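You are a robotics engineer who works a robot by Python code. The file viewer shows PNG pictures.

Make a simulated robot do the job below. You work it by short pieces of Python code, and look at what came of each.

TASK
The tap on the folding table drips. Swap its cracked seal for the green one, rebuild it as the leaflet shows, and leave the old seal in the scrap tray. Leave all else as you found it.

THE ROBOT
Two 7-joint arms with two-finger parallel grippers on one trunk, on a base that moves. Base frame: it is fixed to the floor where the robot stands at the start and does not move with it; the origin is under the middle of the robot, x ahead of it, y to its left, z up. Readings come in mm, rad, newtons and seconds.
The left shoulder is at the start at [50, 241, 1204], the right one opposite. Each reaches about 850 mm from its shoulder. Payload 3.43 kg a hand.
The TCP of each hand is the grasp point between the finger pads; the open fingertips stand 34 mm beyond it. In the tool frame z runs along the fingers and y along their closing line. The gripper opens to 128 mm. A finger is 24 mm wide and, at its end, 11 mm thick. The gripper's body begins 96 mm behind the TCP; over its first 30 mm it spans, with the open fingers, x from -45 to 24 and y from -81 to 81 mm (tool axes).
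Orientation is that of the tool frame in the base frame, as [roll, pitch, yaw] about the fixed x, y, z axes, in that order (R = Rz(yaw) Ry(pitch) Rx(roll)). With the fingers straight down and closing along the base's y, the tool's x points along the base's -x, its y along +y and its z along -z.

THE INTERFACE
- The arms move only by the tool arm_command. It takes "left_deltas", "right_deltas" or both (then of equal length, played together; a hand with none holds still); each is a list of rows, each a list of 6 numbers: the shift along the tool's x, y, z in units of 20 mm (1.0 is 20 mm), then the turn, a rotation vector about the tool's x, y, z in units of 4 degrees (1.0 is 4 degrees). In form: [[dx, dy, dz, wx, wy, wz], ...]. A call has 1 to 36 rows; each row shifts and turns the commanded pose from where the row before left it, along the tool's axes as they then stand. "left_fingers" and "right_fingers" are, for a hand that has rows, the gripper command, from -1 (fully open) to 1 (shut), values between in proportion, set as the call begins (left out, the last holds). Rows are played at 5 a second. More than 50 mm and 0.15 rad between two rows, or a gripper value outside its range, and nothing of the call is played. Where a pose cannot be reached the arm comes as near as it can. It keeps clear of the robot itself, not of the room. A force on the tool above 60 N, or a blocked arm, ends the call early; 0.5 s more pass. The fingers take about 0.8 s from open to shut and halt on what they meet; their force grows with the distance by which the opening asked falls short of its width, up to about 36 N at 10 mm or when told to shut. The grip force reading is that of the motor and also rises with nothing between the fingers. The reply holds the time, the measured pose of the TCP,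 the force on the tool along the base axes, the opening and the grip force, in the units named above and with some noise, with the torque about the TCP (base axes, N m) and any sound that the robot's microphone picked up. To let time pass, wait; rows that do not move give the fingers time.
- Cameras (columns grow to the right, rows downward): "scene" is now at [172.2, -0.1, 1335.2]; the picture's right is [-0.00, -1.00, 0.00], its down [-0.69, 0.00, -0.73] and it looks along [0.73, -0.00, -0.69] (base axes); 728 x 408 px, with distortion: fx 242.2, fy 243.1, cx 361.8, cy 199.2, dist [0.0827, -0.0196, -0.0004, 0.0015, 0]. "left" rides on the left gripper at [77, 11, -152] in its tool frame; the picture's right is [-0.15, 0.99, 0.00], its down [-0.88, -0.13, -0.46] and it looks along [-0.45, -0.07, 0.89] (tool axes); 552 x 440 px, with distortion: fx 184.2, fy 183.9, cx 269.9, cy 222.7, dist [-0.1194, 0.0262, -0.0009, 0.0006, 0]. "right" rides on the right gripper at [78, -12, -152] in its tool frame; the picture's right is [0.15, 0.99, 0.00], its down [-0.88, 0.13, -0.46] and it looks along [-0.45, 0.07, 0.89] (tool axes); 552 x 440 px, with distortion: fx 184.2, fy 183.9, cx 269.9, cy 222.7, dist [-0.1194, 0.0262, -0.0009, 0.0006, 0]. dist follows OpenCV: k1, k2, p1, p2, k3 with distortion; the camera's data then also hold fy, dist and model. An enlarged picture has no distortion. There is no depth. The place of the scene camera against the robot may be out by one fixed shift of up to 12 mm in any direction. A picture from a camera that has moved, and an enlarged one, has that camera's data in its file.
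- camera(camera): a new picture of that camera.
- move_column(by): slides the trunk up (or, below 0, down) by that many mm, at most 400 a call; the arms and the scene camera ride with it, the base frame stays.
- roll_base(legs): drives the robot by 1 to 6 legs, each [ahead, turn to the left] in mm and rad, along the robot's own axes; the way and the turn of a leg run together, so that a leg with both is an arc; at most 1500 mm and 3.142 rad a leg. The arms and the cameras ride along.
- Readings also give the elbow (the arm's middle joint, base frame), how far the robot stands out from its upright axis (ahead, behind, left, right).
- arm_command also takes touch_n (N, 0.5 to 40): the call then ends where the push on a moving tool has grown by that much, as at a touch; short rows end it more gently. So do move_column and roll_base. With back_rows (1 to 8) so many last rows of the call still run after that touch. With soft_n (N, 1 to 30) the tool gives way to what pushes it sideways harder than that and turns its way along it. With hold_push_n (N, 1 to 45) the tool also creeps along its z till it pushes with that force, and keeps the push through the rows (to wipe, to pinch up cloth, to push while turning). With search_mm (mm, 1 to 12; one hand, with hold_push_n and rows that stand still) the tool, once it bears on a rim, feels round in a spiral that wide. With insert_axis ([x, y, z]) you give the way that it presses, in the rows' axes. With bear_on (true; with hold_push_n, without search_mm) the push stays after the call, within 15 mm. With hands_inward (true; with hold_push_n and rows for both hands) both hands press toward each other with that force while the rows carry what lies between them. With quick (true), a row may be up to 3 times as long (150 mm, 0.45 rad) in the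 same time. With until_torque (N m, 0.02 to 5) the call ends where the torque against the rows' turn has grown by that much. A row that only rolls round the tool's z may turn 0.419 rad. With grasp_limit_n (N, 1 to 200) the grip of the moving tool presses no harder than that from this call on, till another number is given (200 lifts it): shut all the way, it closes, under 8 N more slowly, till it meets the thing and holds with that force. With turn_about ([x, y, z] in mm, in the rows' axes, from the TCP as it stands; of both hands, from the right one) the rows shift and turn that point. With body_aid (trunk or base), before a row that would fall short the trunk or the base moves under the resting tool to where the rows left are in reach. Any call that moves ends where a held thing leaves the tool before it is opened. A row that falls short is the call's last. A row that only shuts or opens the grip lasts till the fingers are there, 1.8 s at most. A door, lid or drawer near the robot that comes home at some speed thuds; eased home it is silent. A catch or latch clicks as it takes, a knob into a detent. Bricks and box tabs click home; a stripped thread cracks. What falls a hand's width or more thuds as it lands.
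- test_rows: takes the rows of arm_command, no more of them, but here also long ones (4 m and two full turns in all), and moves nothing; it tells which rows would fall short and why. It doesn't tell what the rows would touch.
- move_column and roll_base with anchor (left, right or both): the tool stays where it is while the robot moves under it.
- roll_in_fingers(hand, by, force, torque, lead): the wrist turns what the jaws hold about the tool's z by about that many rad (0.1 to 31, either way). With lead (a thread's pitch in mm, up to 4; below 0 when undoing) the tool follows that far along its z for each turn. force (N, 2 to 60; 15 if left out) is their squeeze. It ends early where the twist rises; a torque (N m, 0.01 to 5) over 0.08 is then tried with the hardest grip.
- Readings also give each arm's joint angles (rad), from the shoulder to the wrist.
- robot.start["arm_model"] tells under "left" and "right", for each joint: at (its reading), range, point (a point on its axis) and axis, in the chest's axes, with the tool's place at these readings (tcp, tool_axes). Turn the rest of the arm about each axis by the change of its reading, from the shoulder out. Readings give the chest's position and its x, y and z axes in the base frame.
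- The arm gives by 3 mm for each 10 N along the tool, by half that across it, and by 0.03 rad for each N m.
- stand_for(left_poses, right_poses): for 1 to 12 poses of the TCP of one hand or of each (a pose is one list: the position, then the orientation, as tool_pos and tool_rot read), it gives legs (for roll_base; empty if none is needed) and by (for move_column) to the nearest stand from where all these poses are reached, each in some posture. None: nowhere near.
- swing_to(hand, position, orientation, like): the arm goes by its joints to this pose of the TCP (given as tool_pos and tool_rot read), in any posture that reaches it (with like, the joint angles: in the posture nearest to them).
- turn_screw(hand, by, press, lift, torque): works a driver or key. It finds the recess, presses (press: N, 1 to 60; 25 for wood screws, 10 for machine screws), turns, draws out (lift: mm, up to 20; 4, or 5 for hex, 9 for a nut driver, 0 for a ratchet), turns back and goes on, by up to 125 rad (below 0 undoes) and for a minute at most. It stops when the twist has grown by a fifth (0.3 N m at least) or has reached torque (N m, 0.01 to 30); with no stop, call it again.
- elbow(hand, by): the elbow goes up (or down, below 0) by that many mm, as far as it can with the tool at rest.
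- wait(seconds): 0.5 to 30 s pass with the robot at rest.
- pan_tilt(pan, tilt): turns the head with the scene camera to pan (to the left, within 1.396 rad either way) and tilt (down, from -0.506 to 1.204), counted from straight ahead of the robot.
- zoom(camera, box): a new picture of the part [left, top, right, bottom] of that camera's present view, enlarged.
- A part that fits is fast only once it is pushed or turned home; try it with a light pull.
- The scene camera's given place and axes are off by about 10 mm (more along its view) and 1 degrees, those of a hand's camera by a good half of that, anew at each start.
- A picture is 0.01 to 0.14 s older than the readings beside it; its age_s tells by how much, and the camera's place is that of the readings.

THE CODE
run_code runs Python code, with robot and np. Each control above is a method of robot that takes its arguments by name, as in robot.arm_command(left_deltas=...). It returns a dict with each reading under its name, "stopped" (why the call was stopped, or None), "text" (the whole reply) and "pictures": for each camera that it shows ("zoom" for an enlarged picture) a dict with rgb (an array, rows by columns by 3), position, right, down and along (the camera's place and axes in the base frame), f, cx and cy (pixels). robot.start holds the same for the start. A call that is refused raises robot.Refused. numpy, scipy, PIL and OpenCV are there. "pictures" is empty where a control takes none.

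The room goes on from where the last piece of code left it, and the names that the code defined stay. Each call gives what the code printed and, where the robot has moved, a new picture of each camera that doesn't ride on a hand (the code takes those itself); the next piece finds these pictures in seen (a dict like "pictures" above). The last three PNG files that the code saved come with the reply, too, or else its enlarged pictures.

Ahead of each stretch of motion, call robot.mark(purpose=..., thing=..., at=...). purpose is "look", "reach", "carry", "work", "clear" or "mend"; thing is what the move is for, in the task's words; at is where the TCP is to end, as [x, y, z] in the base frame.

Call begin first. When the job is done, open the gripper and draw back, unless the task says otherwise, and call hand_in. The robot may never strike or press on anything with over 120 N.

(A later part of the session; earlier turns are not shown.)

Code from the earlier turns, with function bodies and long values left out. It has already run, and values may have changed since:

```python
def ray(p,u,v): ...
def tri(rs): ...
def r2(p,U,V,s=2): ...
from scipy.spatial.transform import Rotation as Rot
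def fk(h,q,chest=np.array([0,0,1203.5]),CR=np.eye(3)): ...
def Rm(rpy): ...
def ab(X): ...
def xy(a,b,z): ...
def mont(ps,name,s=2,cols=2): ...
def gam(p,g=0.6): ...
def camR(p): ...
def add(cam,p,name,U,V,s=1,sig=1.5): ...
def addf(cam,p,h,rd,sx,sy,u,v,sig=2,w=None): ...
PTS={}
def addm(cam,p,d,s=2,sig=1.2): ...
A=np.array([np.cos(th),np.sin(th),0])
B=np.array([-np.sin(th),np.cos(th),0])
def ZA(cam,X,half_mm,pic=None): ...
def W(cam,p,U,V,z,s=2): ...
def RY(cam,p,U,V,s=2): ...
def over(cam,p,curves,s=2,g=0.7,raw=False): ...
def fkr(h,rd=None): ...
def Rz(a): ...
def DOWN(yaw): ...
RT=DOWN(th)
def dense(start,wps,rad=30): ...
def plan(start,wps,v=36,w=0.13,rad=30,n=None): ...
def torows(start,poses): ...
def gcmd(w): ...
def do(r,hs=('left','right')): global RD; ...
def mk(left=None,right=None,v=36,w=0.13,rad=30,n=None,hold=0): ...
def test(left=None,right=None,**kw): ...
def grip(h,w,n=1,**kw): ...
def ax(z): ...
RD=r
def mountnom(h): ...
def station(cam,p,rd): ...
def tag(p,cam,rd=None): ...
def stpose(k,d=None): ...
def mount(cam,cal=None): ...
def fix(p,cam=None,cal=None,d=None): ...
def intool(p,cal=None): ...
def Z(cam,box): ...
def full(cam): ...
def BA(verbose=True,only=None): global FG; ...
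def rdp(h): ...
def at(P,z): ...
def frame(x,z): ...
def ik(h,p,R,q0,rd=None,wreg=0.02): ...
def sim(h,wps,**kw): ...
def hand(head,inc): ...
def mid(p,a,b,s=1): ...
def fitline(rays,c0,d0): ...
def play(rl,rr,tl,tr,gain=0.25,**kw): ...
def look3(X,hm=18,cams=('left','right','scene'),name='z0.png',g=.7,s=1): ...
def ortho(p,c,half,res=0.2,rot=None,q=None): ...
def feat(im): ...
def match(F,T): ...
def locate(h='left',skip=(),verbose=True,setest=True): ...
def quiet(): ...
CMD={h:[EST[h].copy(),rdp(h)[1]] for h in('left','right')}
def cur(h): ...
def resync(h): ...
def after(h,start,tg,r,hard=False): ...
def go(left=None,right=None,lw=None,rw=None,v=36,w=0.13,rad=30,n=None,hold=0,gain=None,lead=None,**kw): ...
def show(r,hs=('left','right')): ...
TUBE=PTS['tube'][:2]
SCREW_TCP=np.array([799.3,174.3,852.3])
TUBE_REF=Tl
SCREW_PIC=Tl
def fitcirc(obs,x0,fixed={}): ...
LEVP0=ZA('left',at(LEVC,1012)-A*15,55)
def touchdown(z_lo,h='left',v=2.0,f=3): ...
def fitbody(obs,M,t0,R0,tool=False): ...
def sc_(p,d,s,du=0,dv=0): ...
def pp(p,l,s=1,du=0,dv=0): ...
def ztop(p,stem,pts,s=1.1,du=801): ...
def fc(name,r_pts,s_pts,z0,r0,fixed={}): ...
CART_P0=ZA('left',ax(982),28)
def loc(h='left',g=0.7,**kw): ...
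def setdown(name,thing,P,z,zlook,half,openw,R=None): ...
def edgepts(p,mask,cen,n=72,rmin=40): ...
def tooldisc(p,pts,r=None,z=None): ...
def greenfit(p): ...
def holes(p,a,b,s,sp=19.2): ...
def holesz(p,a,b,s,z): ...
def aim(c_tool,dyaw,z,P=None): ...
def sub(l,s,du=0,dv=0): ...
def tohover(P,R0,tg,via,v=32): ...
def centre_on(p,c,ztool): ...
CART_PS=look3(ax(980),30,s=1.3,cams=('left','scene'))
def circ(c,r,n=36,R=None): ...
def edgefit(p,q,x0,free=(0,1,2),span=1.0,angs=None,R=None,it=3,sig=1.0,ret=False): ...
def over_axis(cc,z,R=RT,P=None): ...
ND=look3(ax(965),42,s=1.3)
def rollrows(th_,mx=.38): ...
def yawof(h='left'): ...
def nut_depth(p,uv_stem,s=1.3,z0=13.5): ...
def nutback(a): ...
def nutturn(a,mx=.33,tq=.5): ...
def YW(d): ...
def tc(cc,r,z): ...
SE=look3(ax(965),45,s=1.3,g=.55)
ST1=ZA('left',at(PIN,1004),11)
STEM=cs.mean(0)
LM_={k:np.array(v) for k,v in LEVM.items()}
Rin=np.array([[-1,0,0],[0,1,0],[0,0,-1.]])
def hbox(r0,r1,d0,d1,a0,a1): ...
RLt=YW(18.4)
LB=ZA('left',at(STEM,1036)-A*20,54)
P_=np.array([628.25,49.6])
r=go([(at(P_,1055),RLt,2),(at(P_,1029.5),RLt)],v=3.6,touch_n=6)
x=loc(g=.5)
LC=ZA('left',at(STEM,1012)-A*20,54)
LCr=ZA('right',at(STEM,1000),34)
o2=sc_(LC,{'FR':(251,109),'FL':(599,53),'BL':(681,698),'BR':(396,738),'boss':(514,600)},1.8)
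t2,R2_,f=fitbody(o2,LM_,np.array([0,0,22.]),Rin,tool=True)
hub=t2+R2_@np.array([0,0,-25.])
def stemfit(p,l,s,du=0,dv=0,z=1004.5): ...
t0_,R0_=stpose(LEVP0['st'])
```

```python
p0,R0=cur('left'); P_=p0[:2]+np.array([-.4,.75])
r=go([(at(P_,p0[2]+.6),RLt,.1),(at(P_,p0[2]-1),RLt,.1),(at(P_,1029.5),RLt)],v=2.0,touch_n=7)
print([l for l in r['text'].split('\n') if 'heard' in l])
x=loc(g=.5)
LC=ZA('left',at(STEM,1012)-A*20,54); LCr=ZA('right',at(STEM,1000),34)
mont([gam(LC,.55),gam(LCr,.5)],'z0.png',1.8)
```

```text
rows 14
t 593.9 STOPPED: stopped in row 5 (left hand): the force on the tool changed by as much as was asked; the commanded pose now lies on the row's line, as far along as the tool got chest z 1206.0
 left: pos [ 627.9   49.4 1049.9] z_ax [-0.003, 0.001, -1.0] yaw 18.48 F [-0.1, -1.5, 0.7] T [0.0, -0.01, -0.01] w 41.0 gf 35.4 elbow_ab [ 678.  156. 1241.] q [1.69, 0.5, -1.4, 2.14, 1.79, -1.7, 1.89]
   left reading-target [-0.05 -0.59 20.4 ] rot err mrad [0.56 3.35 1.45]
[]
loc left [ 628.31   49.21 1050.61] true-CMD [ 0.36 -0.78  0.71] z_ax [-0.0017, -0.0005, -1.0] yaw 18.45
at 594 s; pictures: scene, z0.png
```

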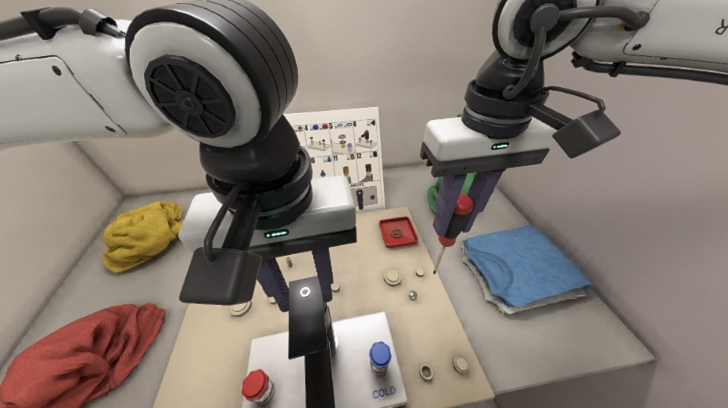

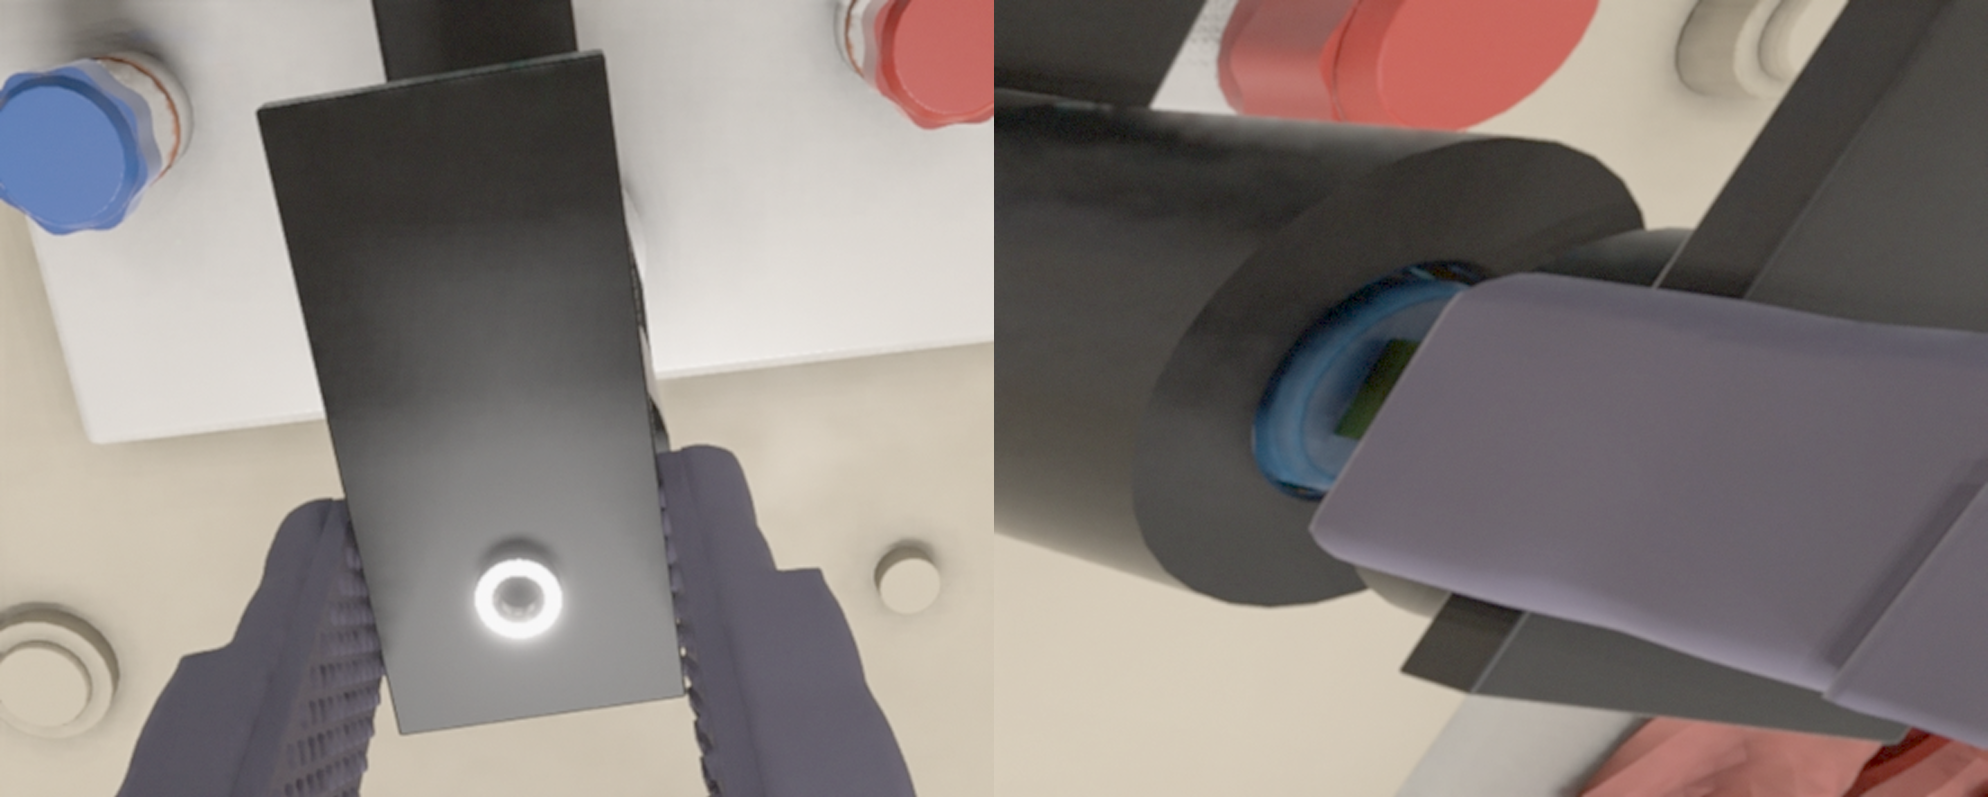

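```python
robot.mark(purpose="work",thing="lever",at=[628.2,49.3,1034.5])
r=do(robot.arm_command(left_deltas=[[0.]*6]*3,hold_push_n=10,search_mm=2.5),['left'])
print(' | '.join(l for l in r['text'].split('\n') if not any(l.startswith(k) for k in ('right_','trunk','robot x','stands','chest','head'))))
x=locate('left',verbose=False); print(x[0],x[1][:,2])
LC=ZA('left',at(STEM,1012)-A*20,54); LCr=ZA('right',at(STEM,1000),34)
mont([gam(LC,.55),gam(LCr,.5)],'z0.png',1.8)
```

```text
t 600.9 STOPPED: stopped in row 3 (left hand): it sank and bears again, or is held from two sides; the commanded pose is now the measured one chest z 1205.9
 left: pos [ 628.9   48.  1034.2] z_ax [-0.02, 0.011, -1.0] yaw 18.48 F [-0.5, 0.8, 0.8] T [0.02, -0.02, -0.01] w 41.0 gf 36.0 elbow_ab [ 682.  154. 1233.] q [1.66, 0.49, -1.43, 2.13, 1.76, -1.7, 1.88]
  ['the left tool went since the first touch: [0.7, -0.7, -15.9]']
clock: 600.9 | left_tool_pos: [628.9, 48.0, 1034.2] | left_tool_rot: [3.125, -0.016, -2.819] | left_contact_force: [-0.5, 0.8, 0.8] | left_mean force: [-1.16, 0.39, 5.92] | left_ft_torque: [0.02, -0.02, -0.01] | left_gripper_width: 41.0 | left_gripper_force: 36.0 | left_joint angles: [1.658, 0.49, -1.428, 2.135, 1.758, -1.695, 1.88] | left_elbow: [609.3, 342.8, 1233.0] | left joints allow a turn about the tool's z of: [4.887, -1.92] | the left tool went since the first touch: [0.7, -0.7, -15.9] | stopped in row 3 (left hand): it sank and bears again, or is held from two sides; the commanded pose is now the measured one
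[ 628.95   48.31 1034.61] [-0.02  0.01 -1.  ]
at 601 s; pictures: scene, z0.png
```

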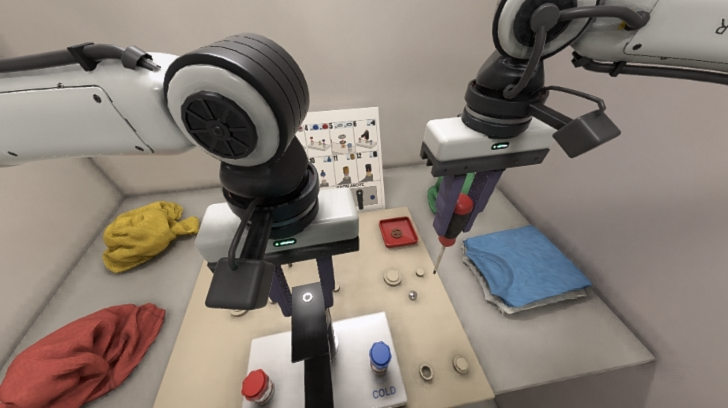

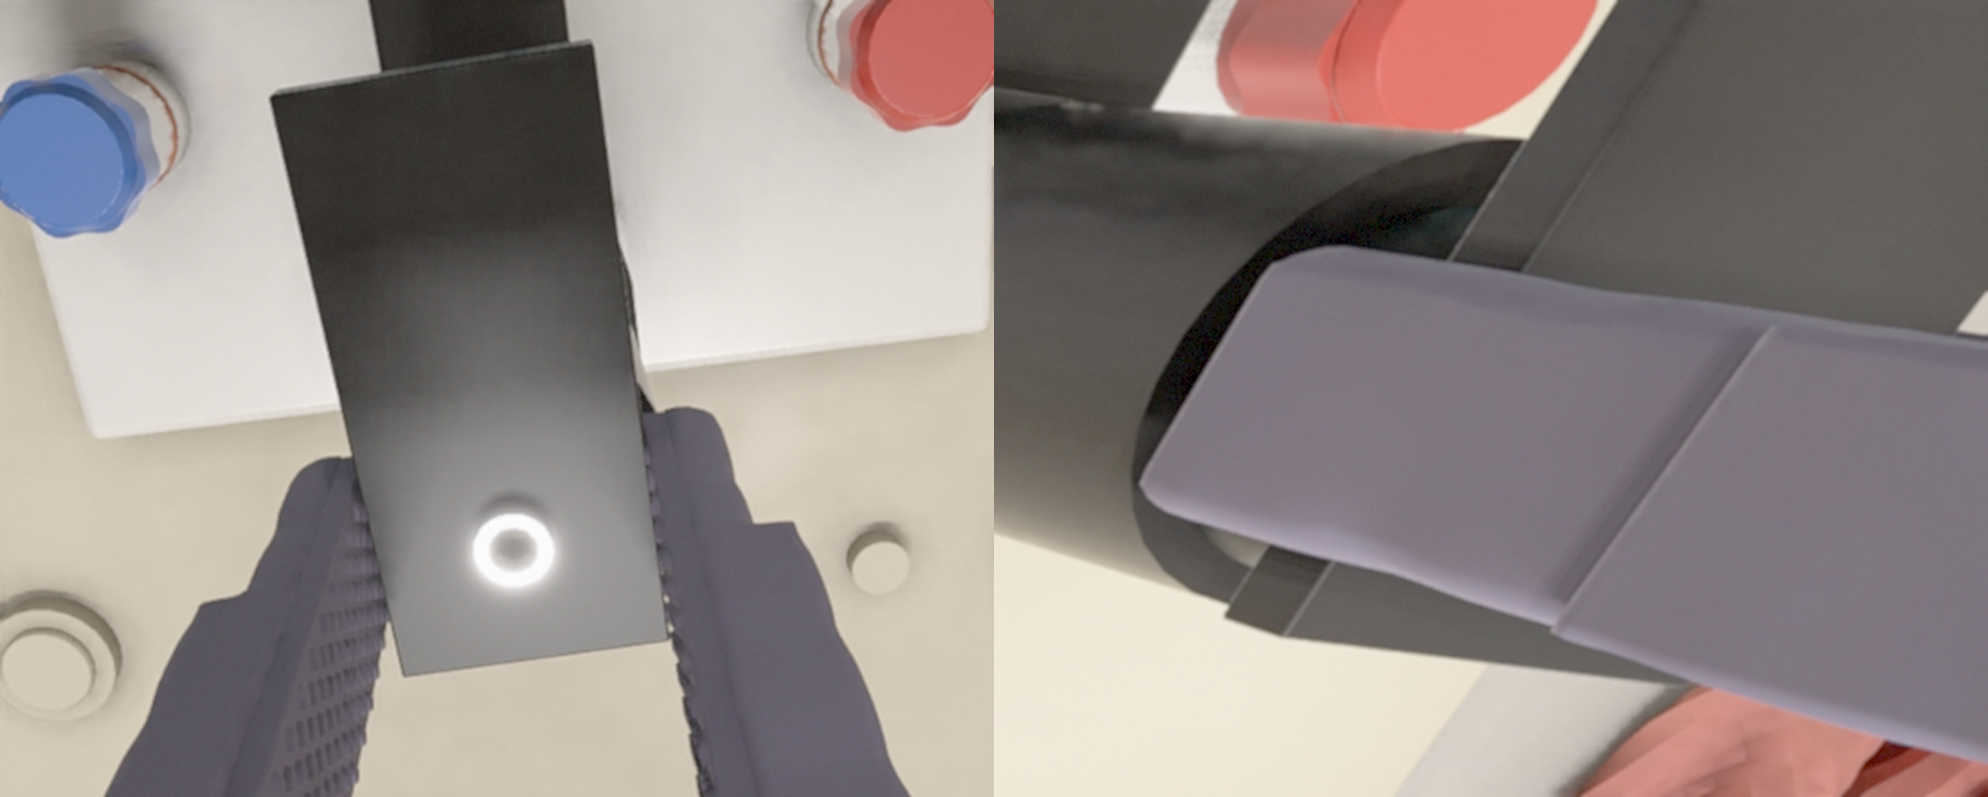

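```python
resync('left'); CMD['left'][0]=.3*CMD['left'][0]+.7*x[0]
robot.mark(purpose="clear",thing="lever",at=[628.9,48.3,1034.6])
grip('left',54)
x=loc(g=.5)
LD=ZA('left',at(STEM,1012)-A*20,54); LDb=ZA('left',at(STEM,1016),9)
print(PTS['tube'],SCREW_TCP,TUBE)
sp=at(PTS['tube'],818)
mont([gam(LD,.55),gam(LDb,1.2),gam(ZA('left',sp,22),.7),gam(ZA('right',sp,22),.7),gam(SCREW_PIC,.7),gam(TUBE_REF,.7) if 'rgb' in TUBE_REF else gam(SCREW_PIC,.7)],'z0.png',1.5)
```

```text
t 601.7  chest z 1206.0
 left: pos [ 628.9   48.  1034.2] z_ax [-0.02, 0.011, -1.0] yaw 18.37 F [-0.6, 0.1, 0.1] T [0.01, 0.02, 0.02] w 54.0 gf 0.0 elbow_ab [ 684.  157. 1234.] q [1.66, 0.49, -1.43, 2.14, 1.76, -1.7, 1.88]
loc left [ 628.96   48.32 1034.64] true-CMD [0.02 0.1  0.15] z_ax [-0.02, 0.011, -0.9997] yaw 18.32
[798.92 174.1  817.52] [799.3 174.3 852.3] [798.92 174.1 ]
at 602 s; pictures: scene, z0.png
```

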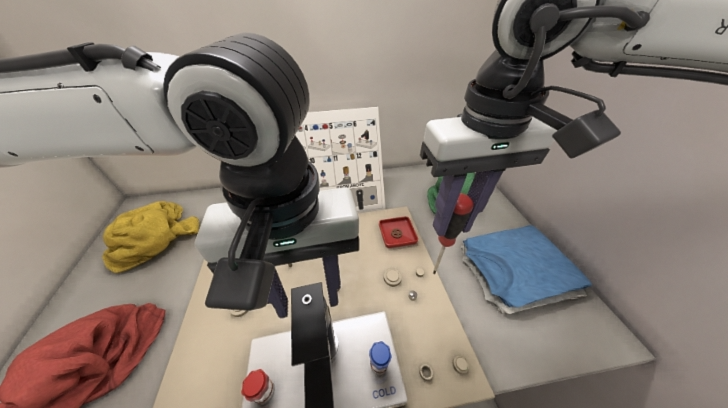

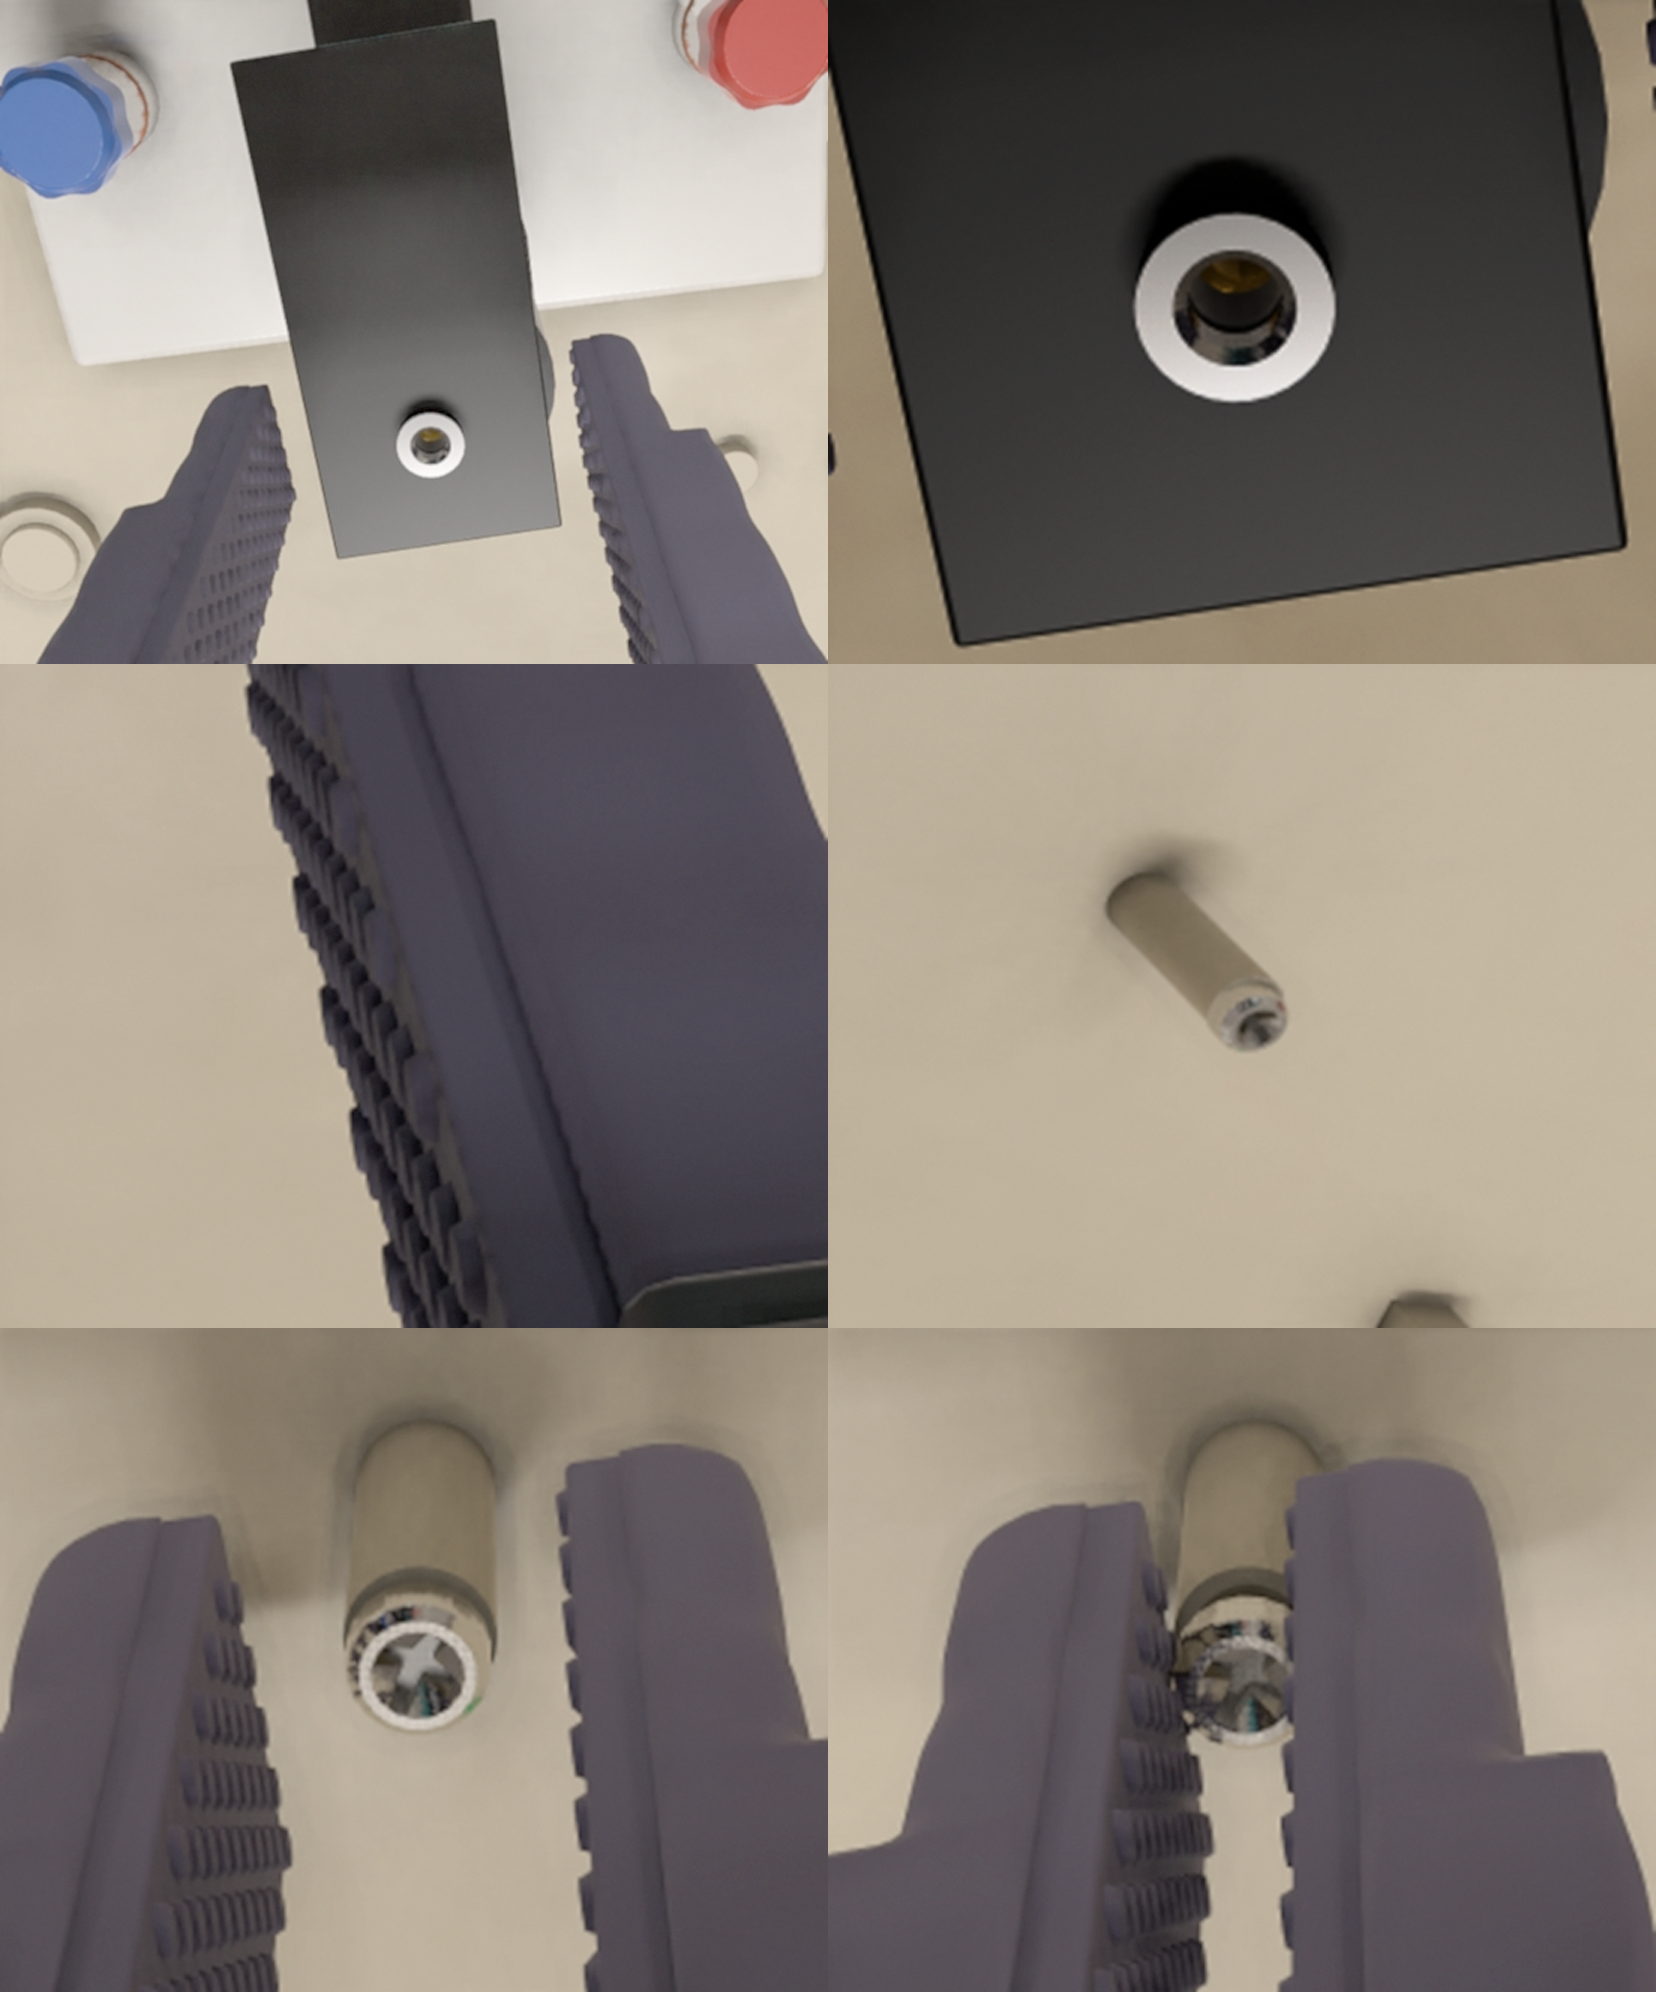

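```python
o2=sc_(LD,{'FR':(231,64),'FL':(495,19),'BL':(561,525),'BR':(338,559),'boss':(430.5,445)},1.5)
tl,Rl,f=fitbody(o2,LM_,at(STEM,1012),Rot.from_euler('z',18,True).as_matrix()); print(tl,Rot.from_matrix(Rl).as_euler('xyz',True),np.round(f,2))
hb=W(None,LDb,1235-828,308,1016.3,1.5); print('boss',hb, edgefit(LDb,fix(LDb),[hb[0],hb[1],1016.3,6.0],free=(0,1,3)),edgefit(LDb,fix(LDb),[hb[0],hb[1],1016.3,3.7],free=(0,1,3),span=.5))
for p,uv in((SCREW_PIC,(418,1676-1328)),(TUBE_REF,(1247-828,1690-1328))):
    q=intool(p); o,d=ray(q,*sub([uv],1.5)[0]); print([ (o+d*(z-o[2])/d[2]).round(2) for z in(30,30.6)], stpose(p['st'])[0])
gp=np.array([799.1,174.2,853.0])
robot.mark(purpose="reach",thing="lever screw",at=gp.tolist())
p0,R0=cur('left')
r=go([(at(p0,1066)+A*6,RT,15),(at(gp,1010)-A*40-B*20,RT,60),(at(gp,905),RT,25),(at(gp,860),RT)],v=30)
SQ=ZA('left',at(gp,820),14)
mont([gam(SQ,.7),gam(SCREW_PIC,.7)],'z0.png',1.5)
```

```text
[ 625.95   48.57 1012.71] [-0.6  -3.12 18.52] [-0.15 -0.04  0.07  0.17  0.07  0.08 -0.04  0.01  0.04 -0.22]
boss [ 626.38   48.64 1016.3 ] (array([ 626.37,   48.61, 1016.3 ,    5.91]), 0.055) (array([ 626.39,   48.61, 1016.3 ,    3.6 ]), 0.026)
[array([ 1.04, -0.06, 30.  ]), array([ 0.78, -0.11, 30.6 ])] [799.8  175.02 852.54]
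[array([ 0.1 , -0.15, 30.  ]), array([-0.16, -0.2 , 30.6 ])] [799.8  175.02 852.54]
rows 14
t 605.0  chest z 1205.4
 left: pos [798.5 173.5 859.2] z_ax [-0.005, -0.004, -1.0] yaw 16.48 F [0.2, 0.4, 0.0] T [-0.03, 0.02, -0.02] w 54.0 gf 0.1 elbow_ab [ 665.  194. 1146.] q [1.35, 0.62, -1.6, 1.52, 1.4, -1.41, 1.1]
   left reading-target [-0.6 -0.7 -0.8] rot err mrad [-4.19  5.01 -2.12]
at 605 s; pictures: scene, z0.png
```

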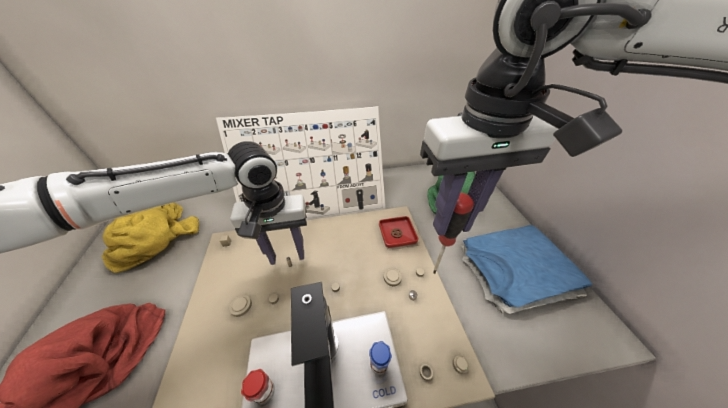

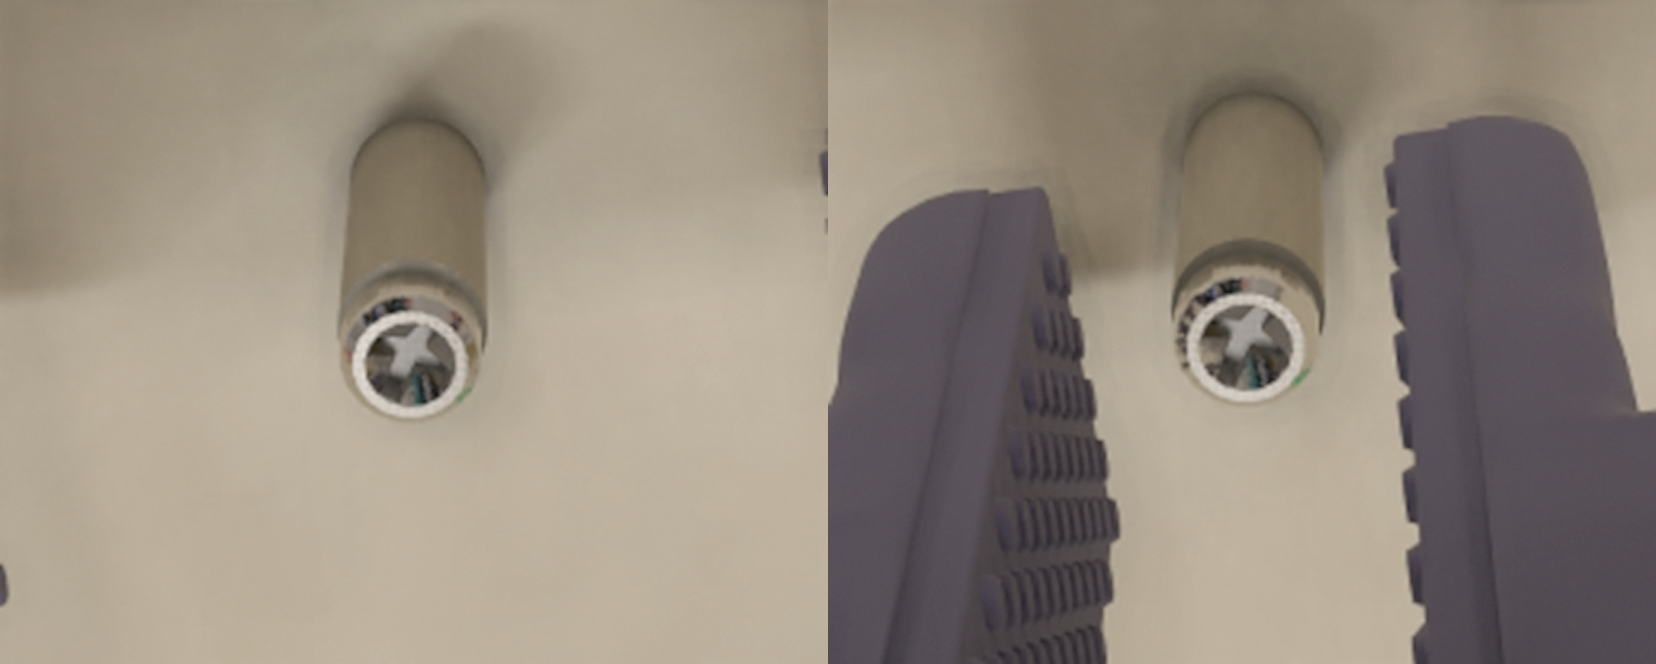

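```python
q=intool(SQ); o,d=ray(q,*sub([(410,365)],1.5)[0]); print([(o+d*(z-o[2])/d[2]).round(2) for z in(37,37.6,38.2)])
e0,_=edgefit(SCREW_PIC,intool(SCREW_PIC),[.78,-.11,30.6,3.55],free=(0,1,3),span=.3); print(e0)
print(edgefit(SQ,q,[*(o+d*(37.6-o[2])/d[2]),e0[3]],span=.3))
# tube foot, as a second depth cue
for p,uv in((SCREW_PIC,(1253-828,92)),(SQ,(419,118))):
    qq=intool(p); o_,d_=ray(qq,*sub([uv],1.5)[0]); print(o_,d_/d_[2])
quiet()
```

```text
[array([-1.37,  0.17, 37.  ]), array([-1.63,  0.12, 37.6 ]), array([-1.88,  0.07, 38.2 ])]
[ 0.83 -0.16 30.6   3.63]
(array([-0.74,  0.26, 35.65,  3.63]), 0.019)
[  84.1    16.05 -161.07] [-0.35 -0.07  1.  ]
[  84.1    16.05 -161.07] [-0.35 -0.06  1.  ]
at 605 s; pictures: q.png
```

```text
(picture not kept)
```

```python
p0,R0=cur('left'); tg=p0+R0@np.array([-1.45,.3,6.3])
r=go([(tg,R0)],lw=18,n=3)
SR=ZA('left',at(gp,820),14); SRr=ZA('right',at(gp,820),14)
mont([gam(SR,.7),gam(SCREW_PIC,.7),gam(SRr,.7)],'z0.png',1.5)
```

```text
rows 3
t 605.9  chest z 1205.4
 left: pos [800.4 174.5 852.8] z_ax [-0.005, -0.004, -1.0] yaw 16.48 F [0.0, -0.3, 0.0] T [-0.01, -0.02, 0.0] w 18.0 gf 0.0 elbow_ab [ 665.  193. 1144.] q [1.34, 0.61, -1.6, 1.51, 1.4, -1.4, 1.09]
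   left reading-target [ 0.12 -0.26 -0.74] rot err mrad [-3.56  4.26 -1.81]
at 606 s; pictures: scene, z0.png
```

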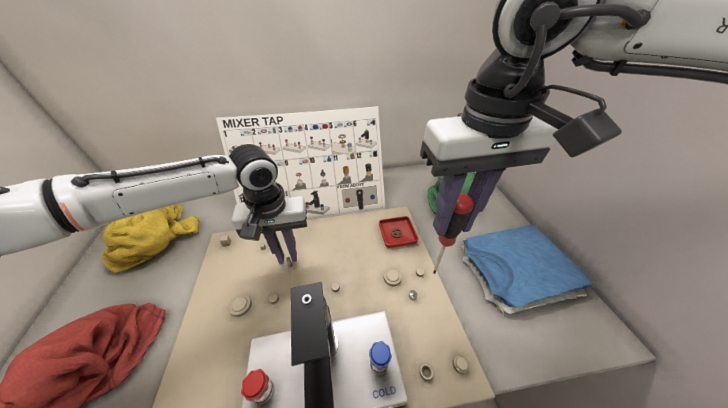

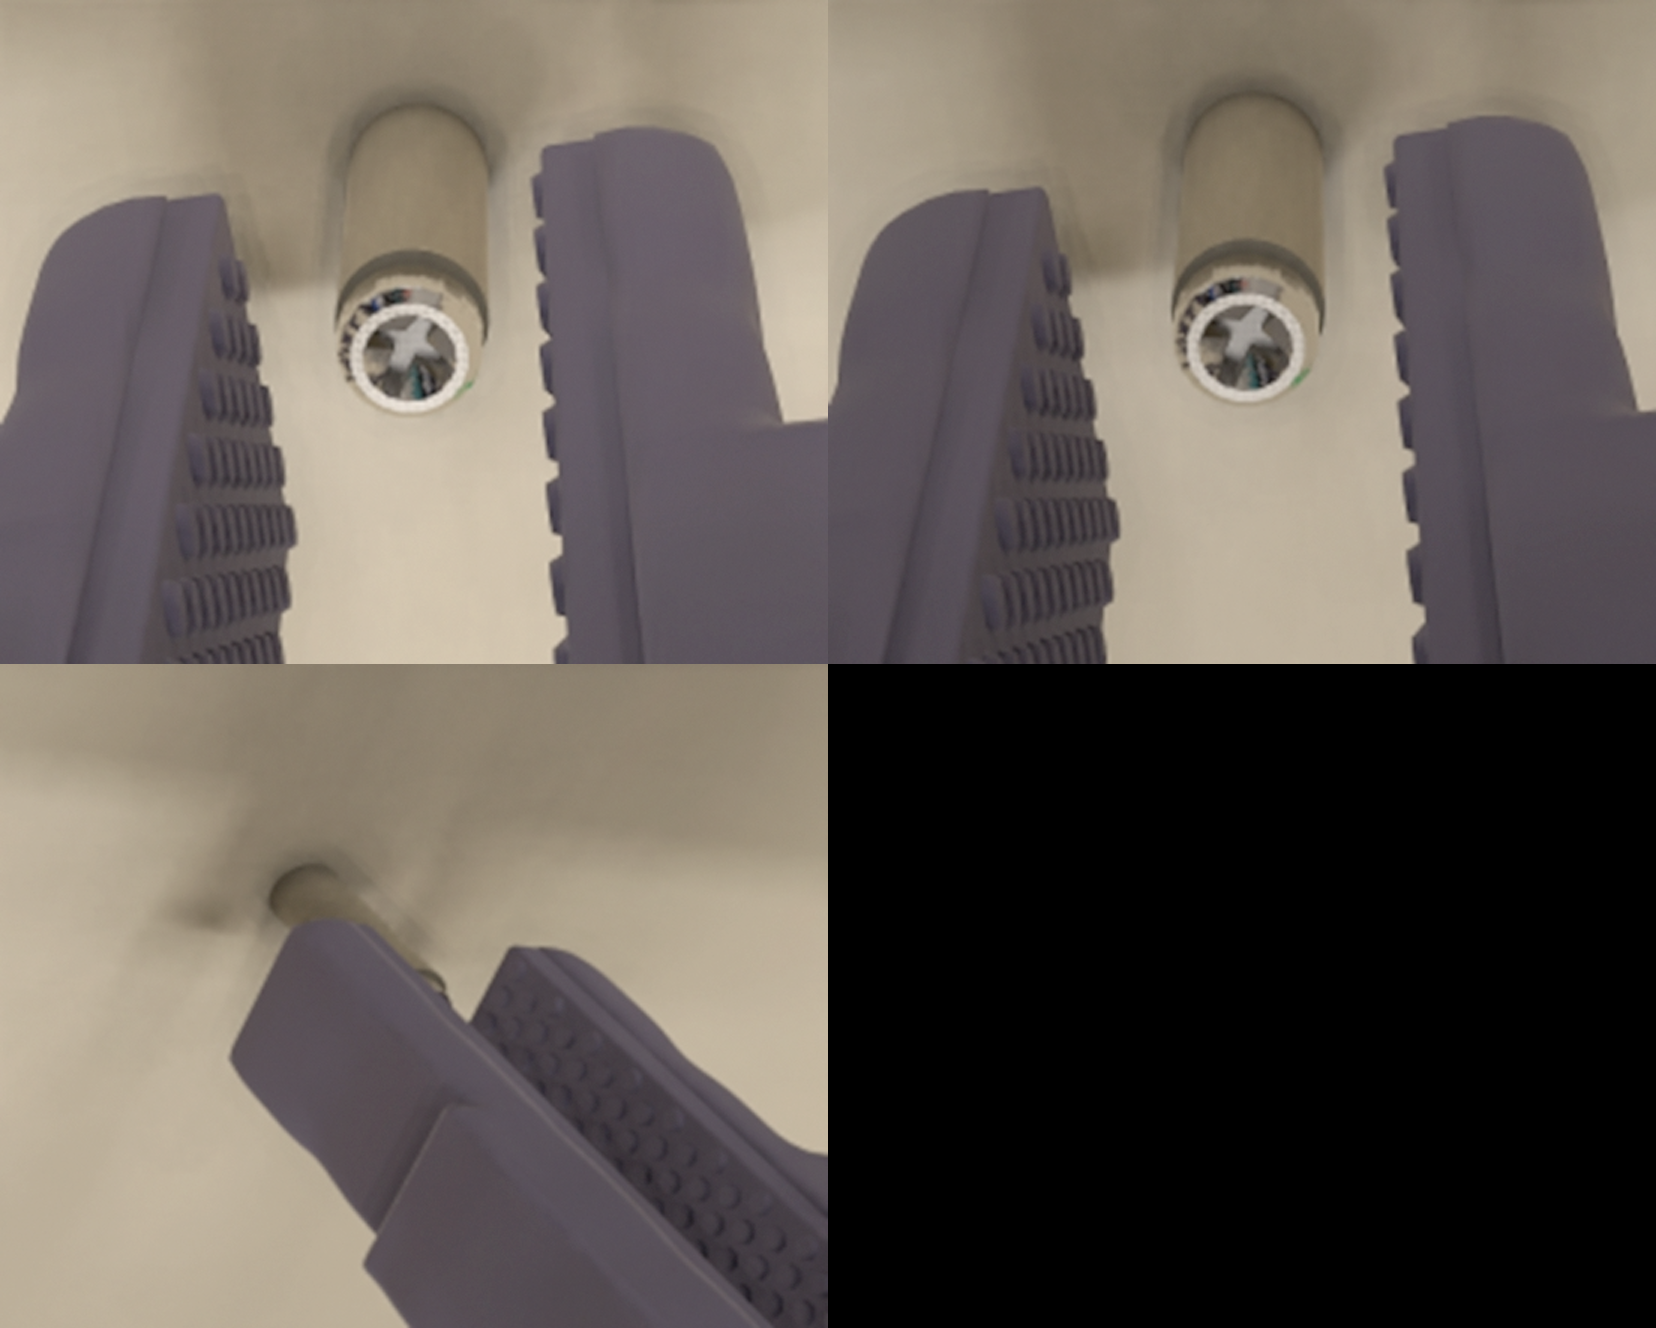

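```python
grip('left',0,n=2)
print(RD['left_gripper_width'])
assert 6.5<RD['left_gripper_width']<10.5
HOLE=np.array([626.55,48.67])
tg=over_axis(np.array([.4,-.15,50.5]),1073,RT,HOLE)
robot.mark(purpose="carry",thing="lever screw",at=[626.9,48.9,1055])
p0,R0=cur('left')
r=go([(at(p0,930),RT,40),(at(HOLE,1098)+A*60+B*20,RT,45),(at(tg[0],1092),RT,10),tg],v=30)
x=loc(g=.35)
SU=look3(at(HOLE,1028),20,s=1.5)
```

```text
t 606.9  chest z 1205.4
 left: pos [800.4 174.7 852.7] z_ax [-0.005, -0.004, -1.0] yaw 16.48 F [-0.5, -0.2, 0.2] T [0.03, 0.01, -0.01] w 9.6 gf 35.9 elbow_ab [ 666.  194. 1142.] q [1.34, 0.61, -1.6, 1.51, 1.4, -1.4, 1.09]
9.6
rows 15
t 610.3  chest z 1206.4
 left: pos [ 627.1   48.2 1071.3] z_ax [-0.004, -0.001, -1.0] yaw 16.31 F [0.0, 0.9, 0.2] T [0.02, -0.01, 0.0] w 7.8 gf 36.1 elbow_ab [ 675.  159. 1267.] q [1.78, 0.5, -1.42, 2.13, 1.87, -1.68, 1.84]
   left reading-target [ 0.21 -0.73 -1.7 ] rot err mrad [-0.56  4.   -5.13]
loc left [ 626.4    48.63 1071.89] true-CMD [-0.53 -0.15 -0.77] z_ax [-0.002, -0.0018, -1.0] yaw 16.41
at 610 s; pictures: scene
```

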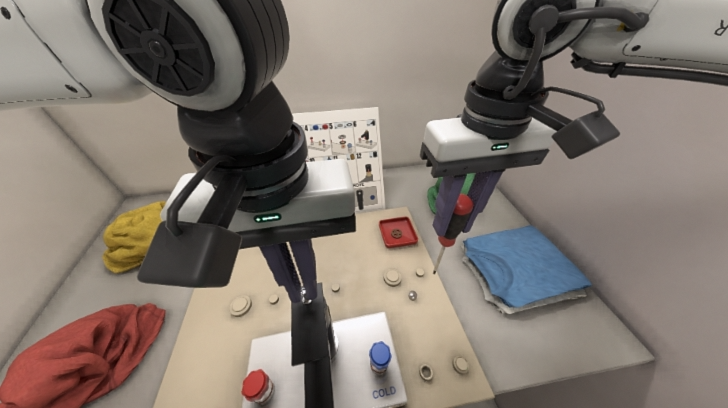

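```python
SU=[ZA(c_,at(HOLE,1028),20) for c_ in('left','right','scene')]
mont([gam(p,.7) for p in SU],'z3.png',1.5)
```

```text
at 610 s; pictures: none, as the robot has not moved
```

View /

```text
2.2G	/
644K	/bin
4.0K	/bin/[
4.0K	/bin/arch
4.0K	/bin/awk
4.0K	/bin/b2sum
4.0K	/bin/base32
4.0K	/bin/base64
4.0K	/bin/basename
4.0K	/bin/basenc
4.0K	/bin/bash
4.0K	/bin/bashbug
4.0K	/bin/cat
4.0K	/bin/chcon
4.0K	/bin/chgrp
4.0K	/bin/chmod
4.0K	/bin/chown
4.0K	/bin/chroot
4.0K	/bin/cksum
4.0K	/bin/cmp
4.0K	/bin/comm
4.0K	/bin/convert
4.0K	/bin/coreutils
4.0K	/bin/cp
4.0K	/bin/csplit
4.0K	/bin/cut
4.0K	/bin/date
4.0K	/bin/dd
4.0K	/bin/df
4.0K	/bin/diff
4.0K	/bin/diff3
4.0K	/bin/dir
4.0K	/bin/dircolors
4.0K	/bin/dirname
4.0K	/bin/du
4.0K	/bin/echo
4.0K	/bin/egrep
4.0K	/bin/env
4.0K	/bin/expand
4.0K	/bin/expr
4.0K	/bin/factor
4.0K	/bin/false
4.0K	/bin/fgrep
4.0K	/bin/find
4.0K	/bin/fmt
4.0K	/bin/fold
4.0K	/bin/free
4.0K	/bin/gawk
4.0K	/bin/grep
4.0K	/bin/groups
4.0K	/bin/gunzip
4.0K	/bin/gzexe
4.0K	/bin/gzip
4.0K	/bin/head
4.0K	/bin/hostid
4.0K	/bin/hugetop
4.0K	/bin/id
4.0K	/bin/install
4.0K	/bin/join
4.0K	/bin/kill
4.0K	/bin/less
4.0K	/bin/lesskey
4.0K	/bin/link
4.0K	/bin/ln
4.0K	/bin/logname
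4.0K	/bin/ls
4.0K	/bin/md5sum
4.0K	/bin/mkdir
4.0K	/bin/mkfifo
4.0K	/bin/mknod
4.0K	/bin/mktemp
4.0K	/bin/mv
4.0K	/bin/nice
4.0K	/bin/nl
4.0K	/bin/nohup
4.0K	/bin/nproc
4.0K	/bin/numfmt
4.0K	/bin/od
4.0K	/bin/paste
4.0K	/bin/pathchk
4.0K	/bin/pgrep
4.0K	/bin/pidof
4.0K	/bin/pidwait
4.0K	/bin/pinky
4.0K	/bin/pkill
4.0K	/bin/pmap
4.0K	/bin/pr
4.0K	/bin/printenv
4.0K	/bin/printf
4.0K	/bin/ps
4.0K	/bin/ptx
4.0K	/bin/pwd
4.0K	/bin/pwdx
4.0K	/bin/python
4.0K	/bin/python3
4.0K	/bin/readlink
4.0K	/bin/realpath
4.0K	/bin/rm
4.0K	/bin/rmdir
4.0K	/bin/runcon
4.0K	/bin/sdiff
4.0K	/bin/sed
4.0K	/bin/seq
4.0K	/bin/sh
4.0K	/bin/sha1sum
4.0K	/bin/sha224sum
4.0K	/bin/sha256sum
4.0K	/bin/sha384sum
4.0K	/bin/sha512sum
4.0K	/bin/shred
4.0K	/bin/shuf
4.0K	/bin/slabtop
4.0K	/bin/sleep
4.0K	/bin/sort
4.0K	/bin/split
4.0K	/bin/stat
4.0K	/bin/stdbuf
4.0K	/bin/stty
4.0K	/bin/sum
4.0K	/bin/sync
4.0K	/bin/sysctl
4.0K	/bin/tac
4.0K	/bin/tail
4.0K	/bin/tar
4.0K	/bin/tee
4.0K	/bin/test
4.0K	/bin/timeout
4.0K	/bin/tload
4.0K	/bin/top
4.0K	/bin/touch
4.0K	/bin/tr
4.0K	/bin/true
4.0K	/bin/truncate
4.0K	/bin/tsort
4.0K	/bin/tty
4.0K	/bin/uname
4.0K	/bin/uncompress
4.0K	/bin/unexpand
4.0K	/bin/uniq
4.0K	/bin/unlink
4.0K	/bin/uptime
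4.0K	/bin/users
4.0K	/bin/vdir
4.0K	/bin/vmstat
4.0K	/bin/w
4.0K	/bin/watch
4.0K	/bin/wc
4.0K	/bin/which
4.0K	/bin/who
4.0K	/bin/whoami
4.0K	/bin/xargs
4.0K	/bin/yes
4.0K	/bin/zcat
4.0K	/bin/zcmp
4.0K	/bin/zdiff
4.0K	/bin/zegrep
4.0K	/bin/zfgrep
4.0K	/bin/zforce
4.0K	/bin/zgrep
4.0K	/bin/zless
4.0K	/bin/zmore
4.0K	/bin/znew
4.0K	/container_info.json
0	/dev
0	/dev/btrfs-control
0	/dev/console
0	/dev/cpu_dma_latency
0	/dev/fd
0	/dev/full
0	/dev/fuse
0	/dev/hwrng
0	/dev/kmsg
0	/dev/kvm
0	/dev/loop-control
0	/dev/loop0
0	/dev/loop1
0	/dev/loop2
0	/dev/loop3
0	/dev/loop4
0	/dev/loop5
0	/dev/loop6
0	/dev/loop7
0	/dev/net
0	/dev/null
0	/dev/ptmx
0	/dev/pts
0	/dev/random
0	/dev/shm
0	/dev/stderr
0	/dev/stdin
0	/dev/stdout
0	/dev/tty
0	/dev/tty0
0	/dev/tty1
0	/dev/tty10
0	/dev/tty11
0	/dev/tty12
0	/dev/tty13
0	/dev/tty14
0	/dev/tty15
0	/dev/tty16
0	/dev/tty17
0	/dev/tty18
0	/dev/tty19
0	/dev/tty2
0	/dev/tty20
0	/dev/tty21
0	/dev/tty22
0	/dev/tty23
0	/dev/tty24
0	/dev/tty25
0	/dev/tty26
0	/dev/tty27
0	/dev/tty28
0	/dev/tty29
0	/dev/tty3
0	/dev/tty30
0	/dev/tty31
0	/dev/tty32
0	/dev/tty33
0	/dev/tty34
0	/dev/tty35
0	/dev/tty36
0	/dev/tty37
0	/dev/tty38
0	/dev/tty39
0	/dev/tty4
0	/dev/tty40
0	/dev/tty41
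0	/dev/tty42
0	/dev/tty43
0	/dev/tty44
0	/dev/tty45
0	/dev/tty46
0	/dev/tty47
0	/dev/tty48
0	/dev/tty49
0	/dev/tty5
0	/dev/tty50
0	/dev/tty51
0	/dev/tty52
0	/dev/tty53
0	/dev/tty54
0	/dev/tty55
0	/dev/tty56
0	/dev/tty57
0	/dev/tty58
0	/dev/tty59
0	/dev/tty6
0	/dev/tty60
0	/dev/tty61
0	/dev/tty62
0	/dev/tty63
0	/dev/tty7
0	/dev/tty8
0	/dev/tty9
0	/dev/ttyS0
0	/dev/urandom
0	/dev/userfaultfd
0	/dev/vcs
0	/dev/vcs1
0	/dev/vcsa
0	/dev/vcsa1
0	/dev/vcsu
0	/dev/vcsu1
0	/dev/vda
0	/dev/vdb
0	/dev/vga_arbiter
0	/dev/vsock
0	/dev/zero
0	/dev/zram0
524K	/etc
4.0K	/etc/group
4.0K	/etc/hostname
4.0K	/etc/hosts
4.0K	/etc/ld-nix.so.preload
4.0K	/etc/ld.so.preload
4.0K	/etc/nsswitch.conf
4.0K	/etc/passwd
4.0K	/etc/profile.d
4.0K	/etc/protocols
4.0K	/etc/resolv.conf
4.0K	/etc/services
476K	/etc/ssl
12K	/home
4.0K	/home/agent
4.0K	/home/setup
4.0K	/include
44K	/include/gawkapi.h
32K	/lib
4.0K	/lib/bash
4.0K	/lib/gawk
4.0K	/lib/libguard.so
4.0K	/lib/libproc2.la
4.0K	/lib/libproc2.so
4.0K	/lib/libproc2.so.1
4.0K	/lib/libproc2.so.1.0.2
8.0K	/lib64
4.0K	/lib64/ld-linux-x86-64.so.2
28K	/libexec
4.0K	/libexec/awk
4.0K	/libexec/coreutils
4.0K	/libexec/frcode
4.0K	/libexec/less-osc8-open
4.0K	/libexec/lessecho
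4.0K	/libexec/rmt
12K	/lost+found
337M	/mnt
337M	/mnt/sandboxing
1.2G	/nix
4.0K	/old_root
136M	/opt
0	/proc
4.0K	/root
4.0K	/sbin
36K	/sbin/free
40K	/sbin/hugetop
32K	/sbin/kill
56K	/sbin/pgrep
28K	/sbin/pidof
56K	/sbin/pidwait
56K	/sbin/pkill
44K	/sbin/pmap
180K	/sbin/ps
24K	/sbin/pwdx
36K	/sbin/slabtop
36K	/sbin/sysctl
28K	/sbin/tload
172K	/sbin/top
24K	/sbin/uptime
48K	/sbin/vmstat
40K	/sbin/w
56K	/sbin/watch
1.8M	/share
4.0K	/share/awk
1.5M	/share/locale
308K	/share/man
0	/sys
0	/sys/block
0	/sys/bus
0	/sys/class
0	/sys/dev
0	/sys/devices
0	/sys/firmware
0	/sys/fs
0	/sys/kernel
0	/sys/module
0	/sys/power
4.0K	/tmp
24K	/usr
4.0K	/usr/bin
16K	/usr/local
8.0K	/var
4.0K	/var/tmp
539M	/workdir
4.0K	/workdir/pics
539M	/workdir/runs
```

```python
import os
print(os.getcwd(), len(os.listdir('.')), sorted(os.listdir('.'))[-20:])
for f in ['z0.png','z3.png']: print(f,os.path.getsize(f))
```

```text
/workdir/runs/start0 15 ['.link', '.mark', '.new', '.shown', 'left.png', 'now.json', 'pics', 'printed.txt', 'q.png', 'right.png', 's.png', 'z0.png', 'z1.png', 'z2.png', 'z3.png']
z0.png 1594719
z3.png 1596320
at 610 s; pictures: none, as the robot has not moved
```

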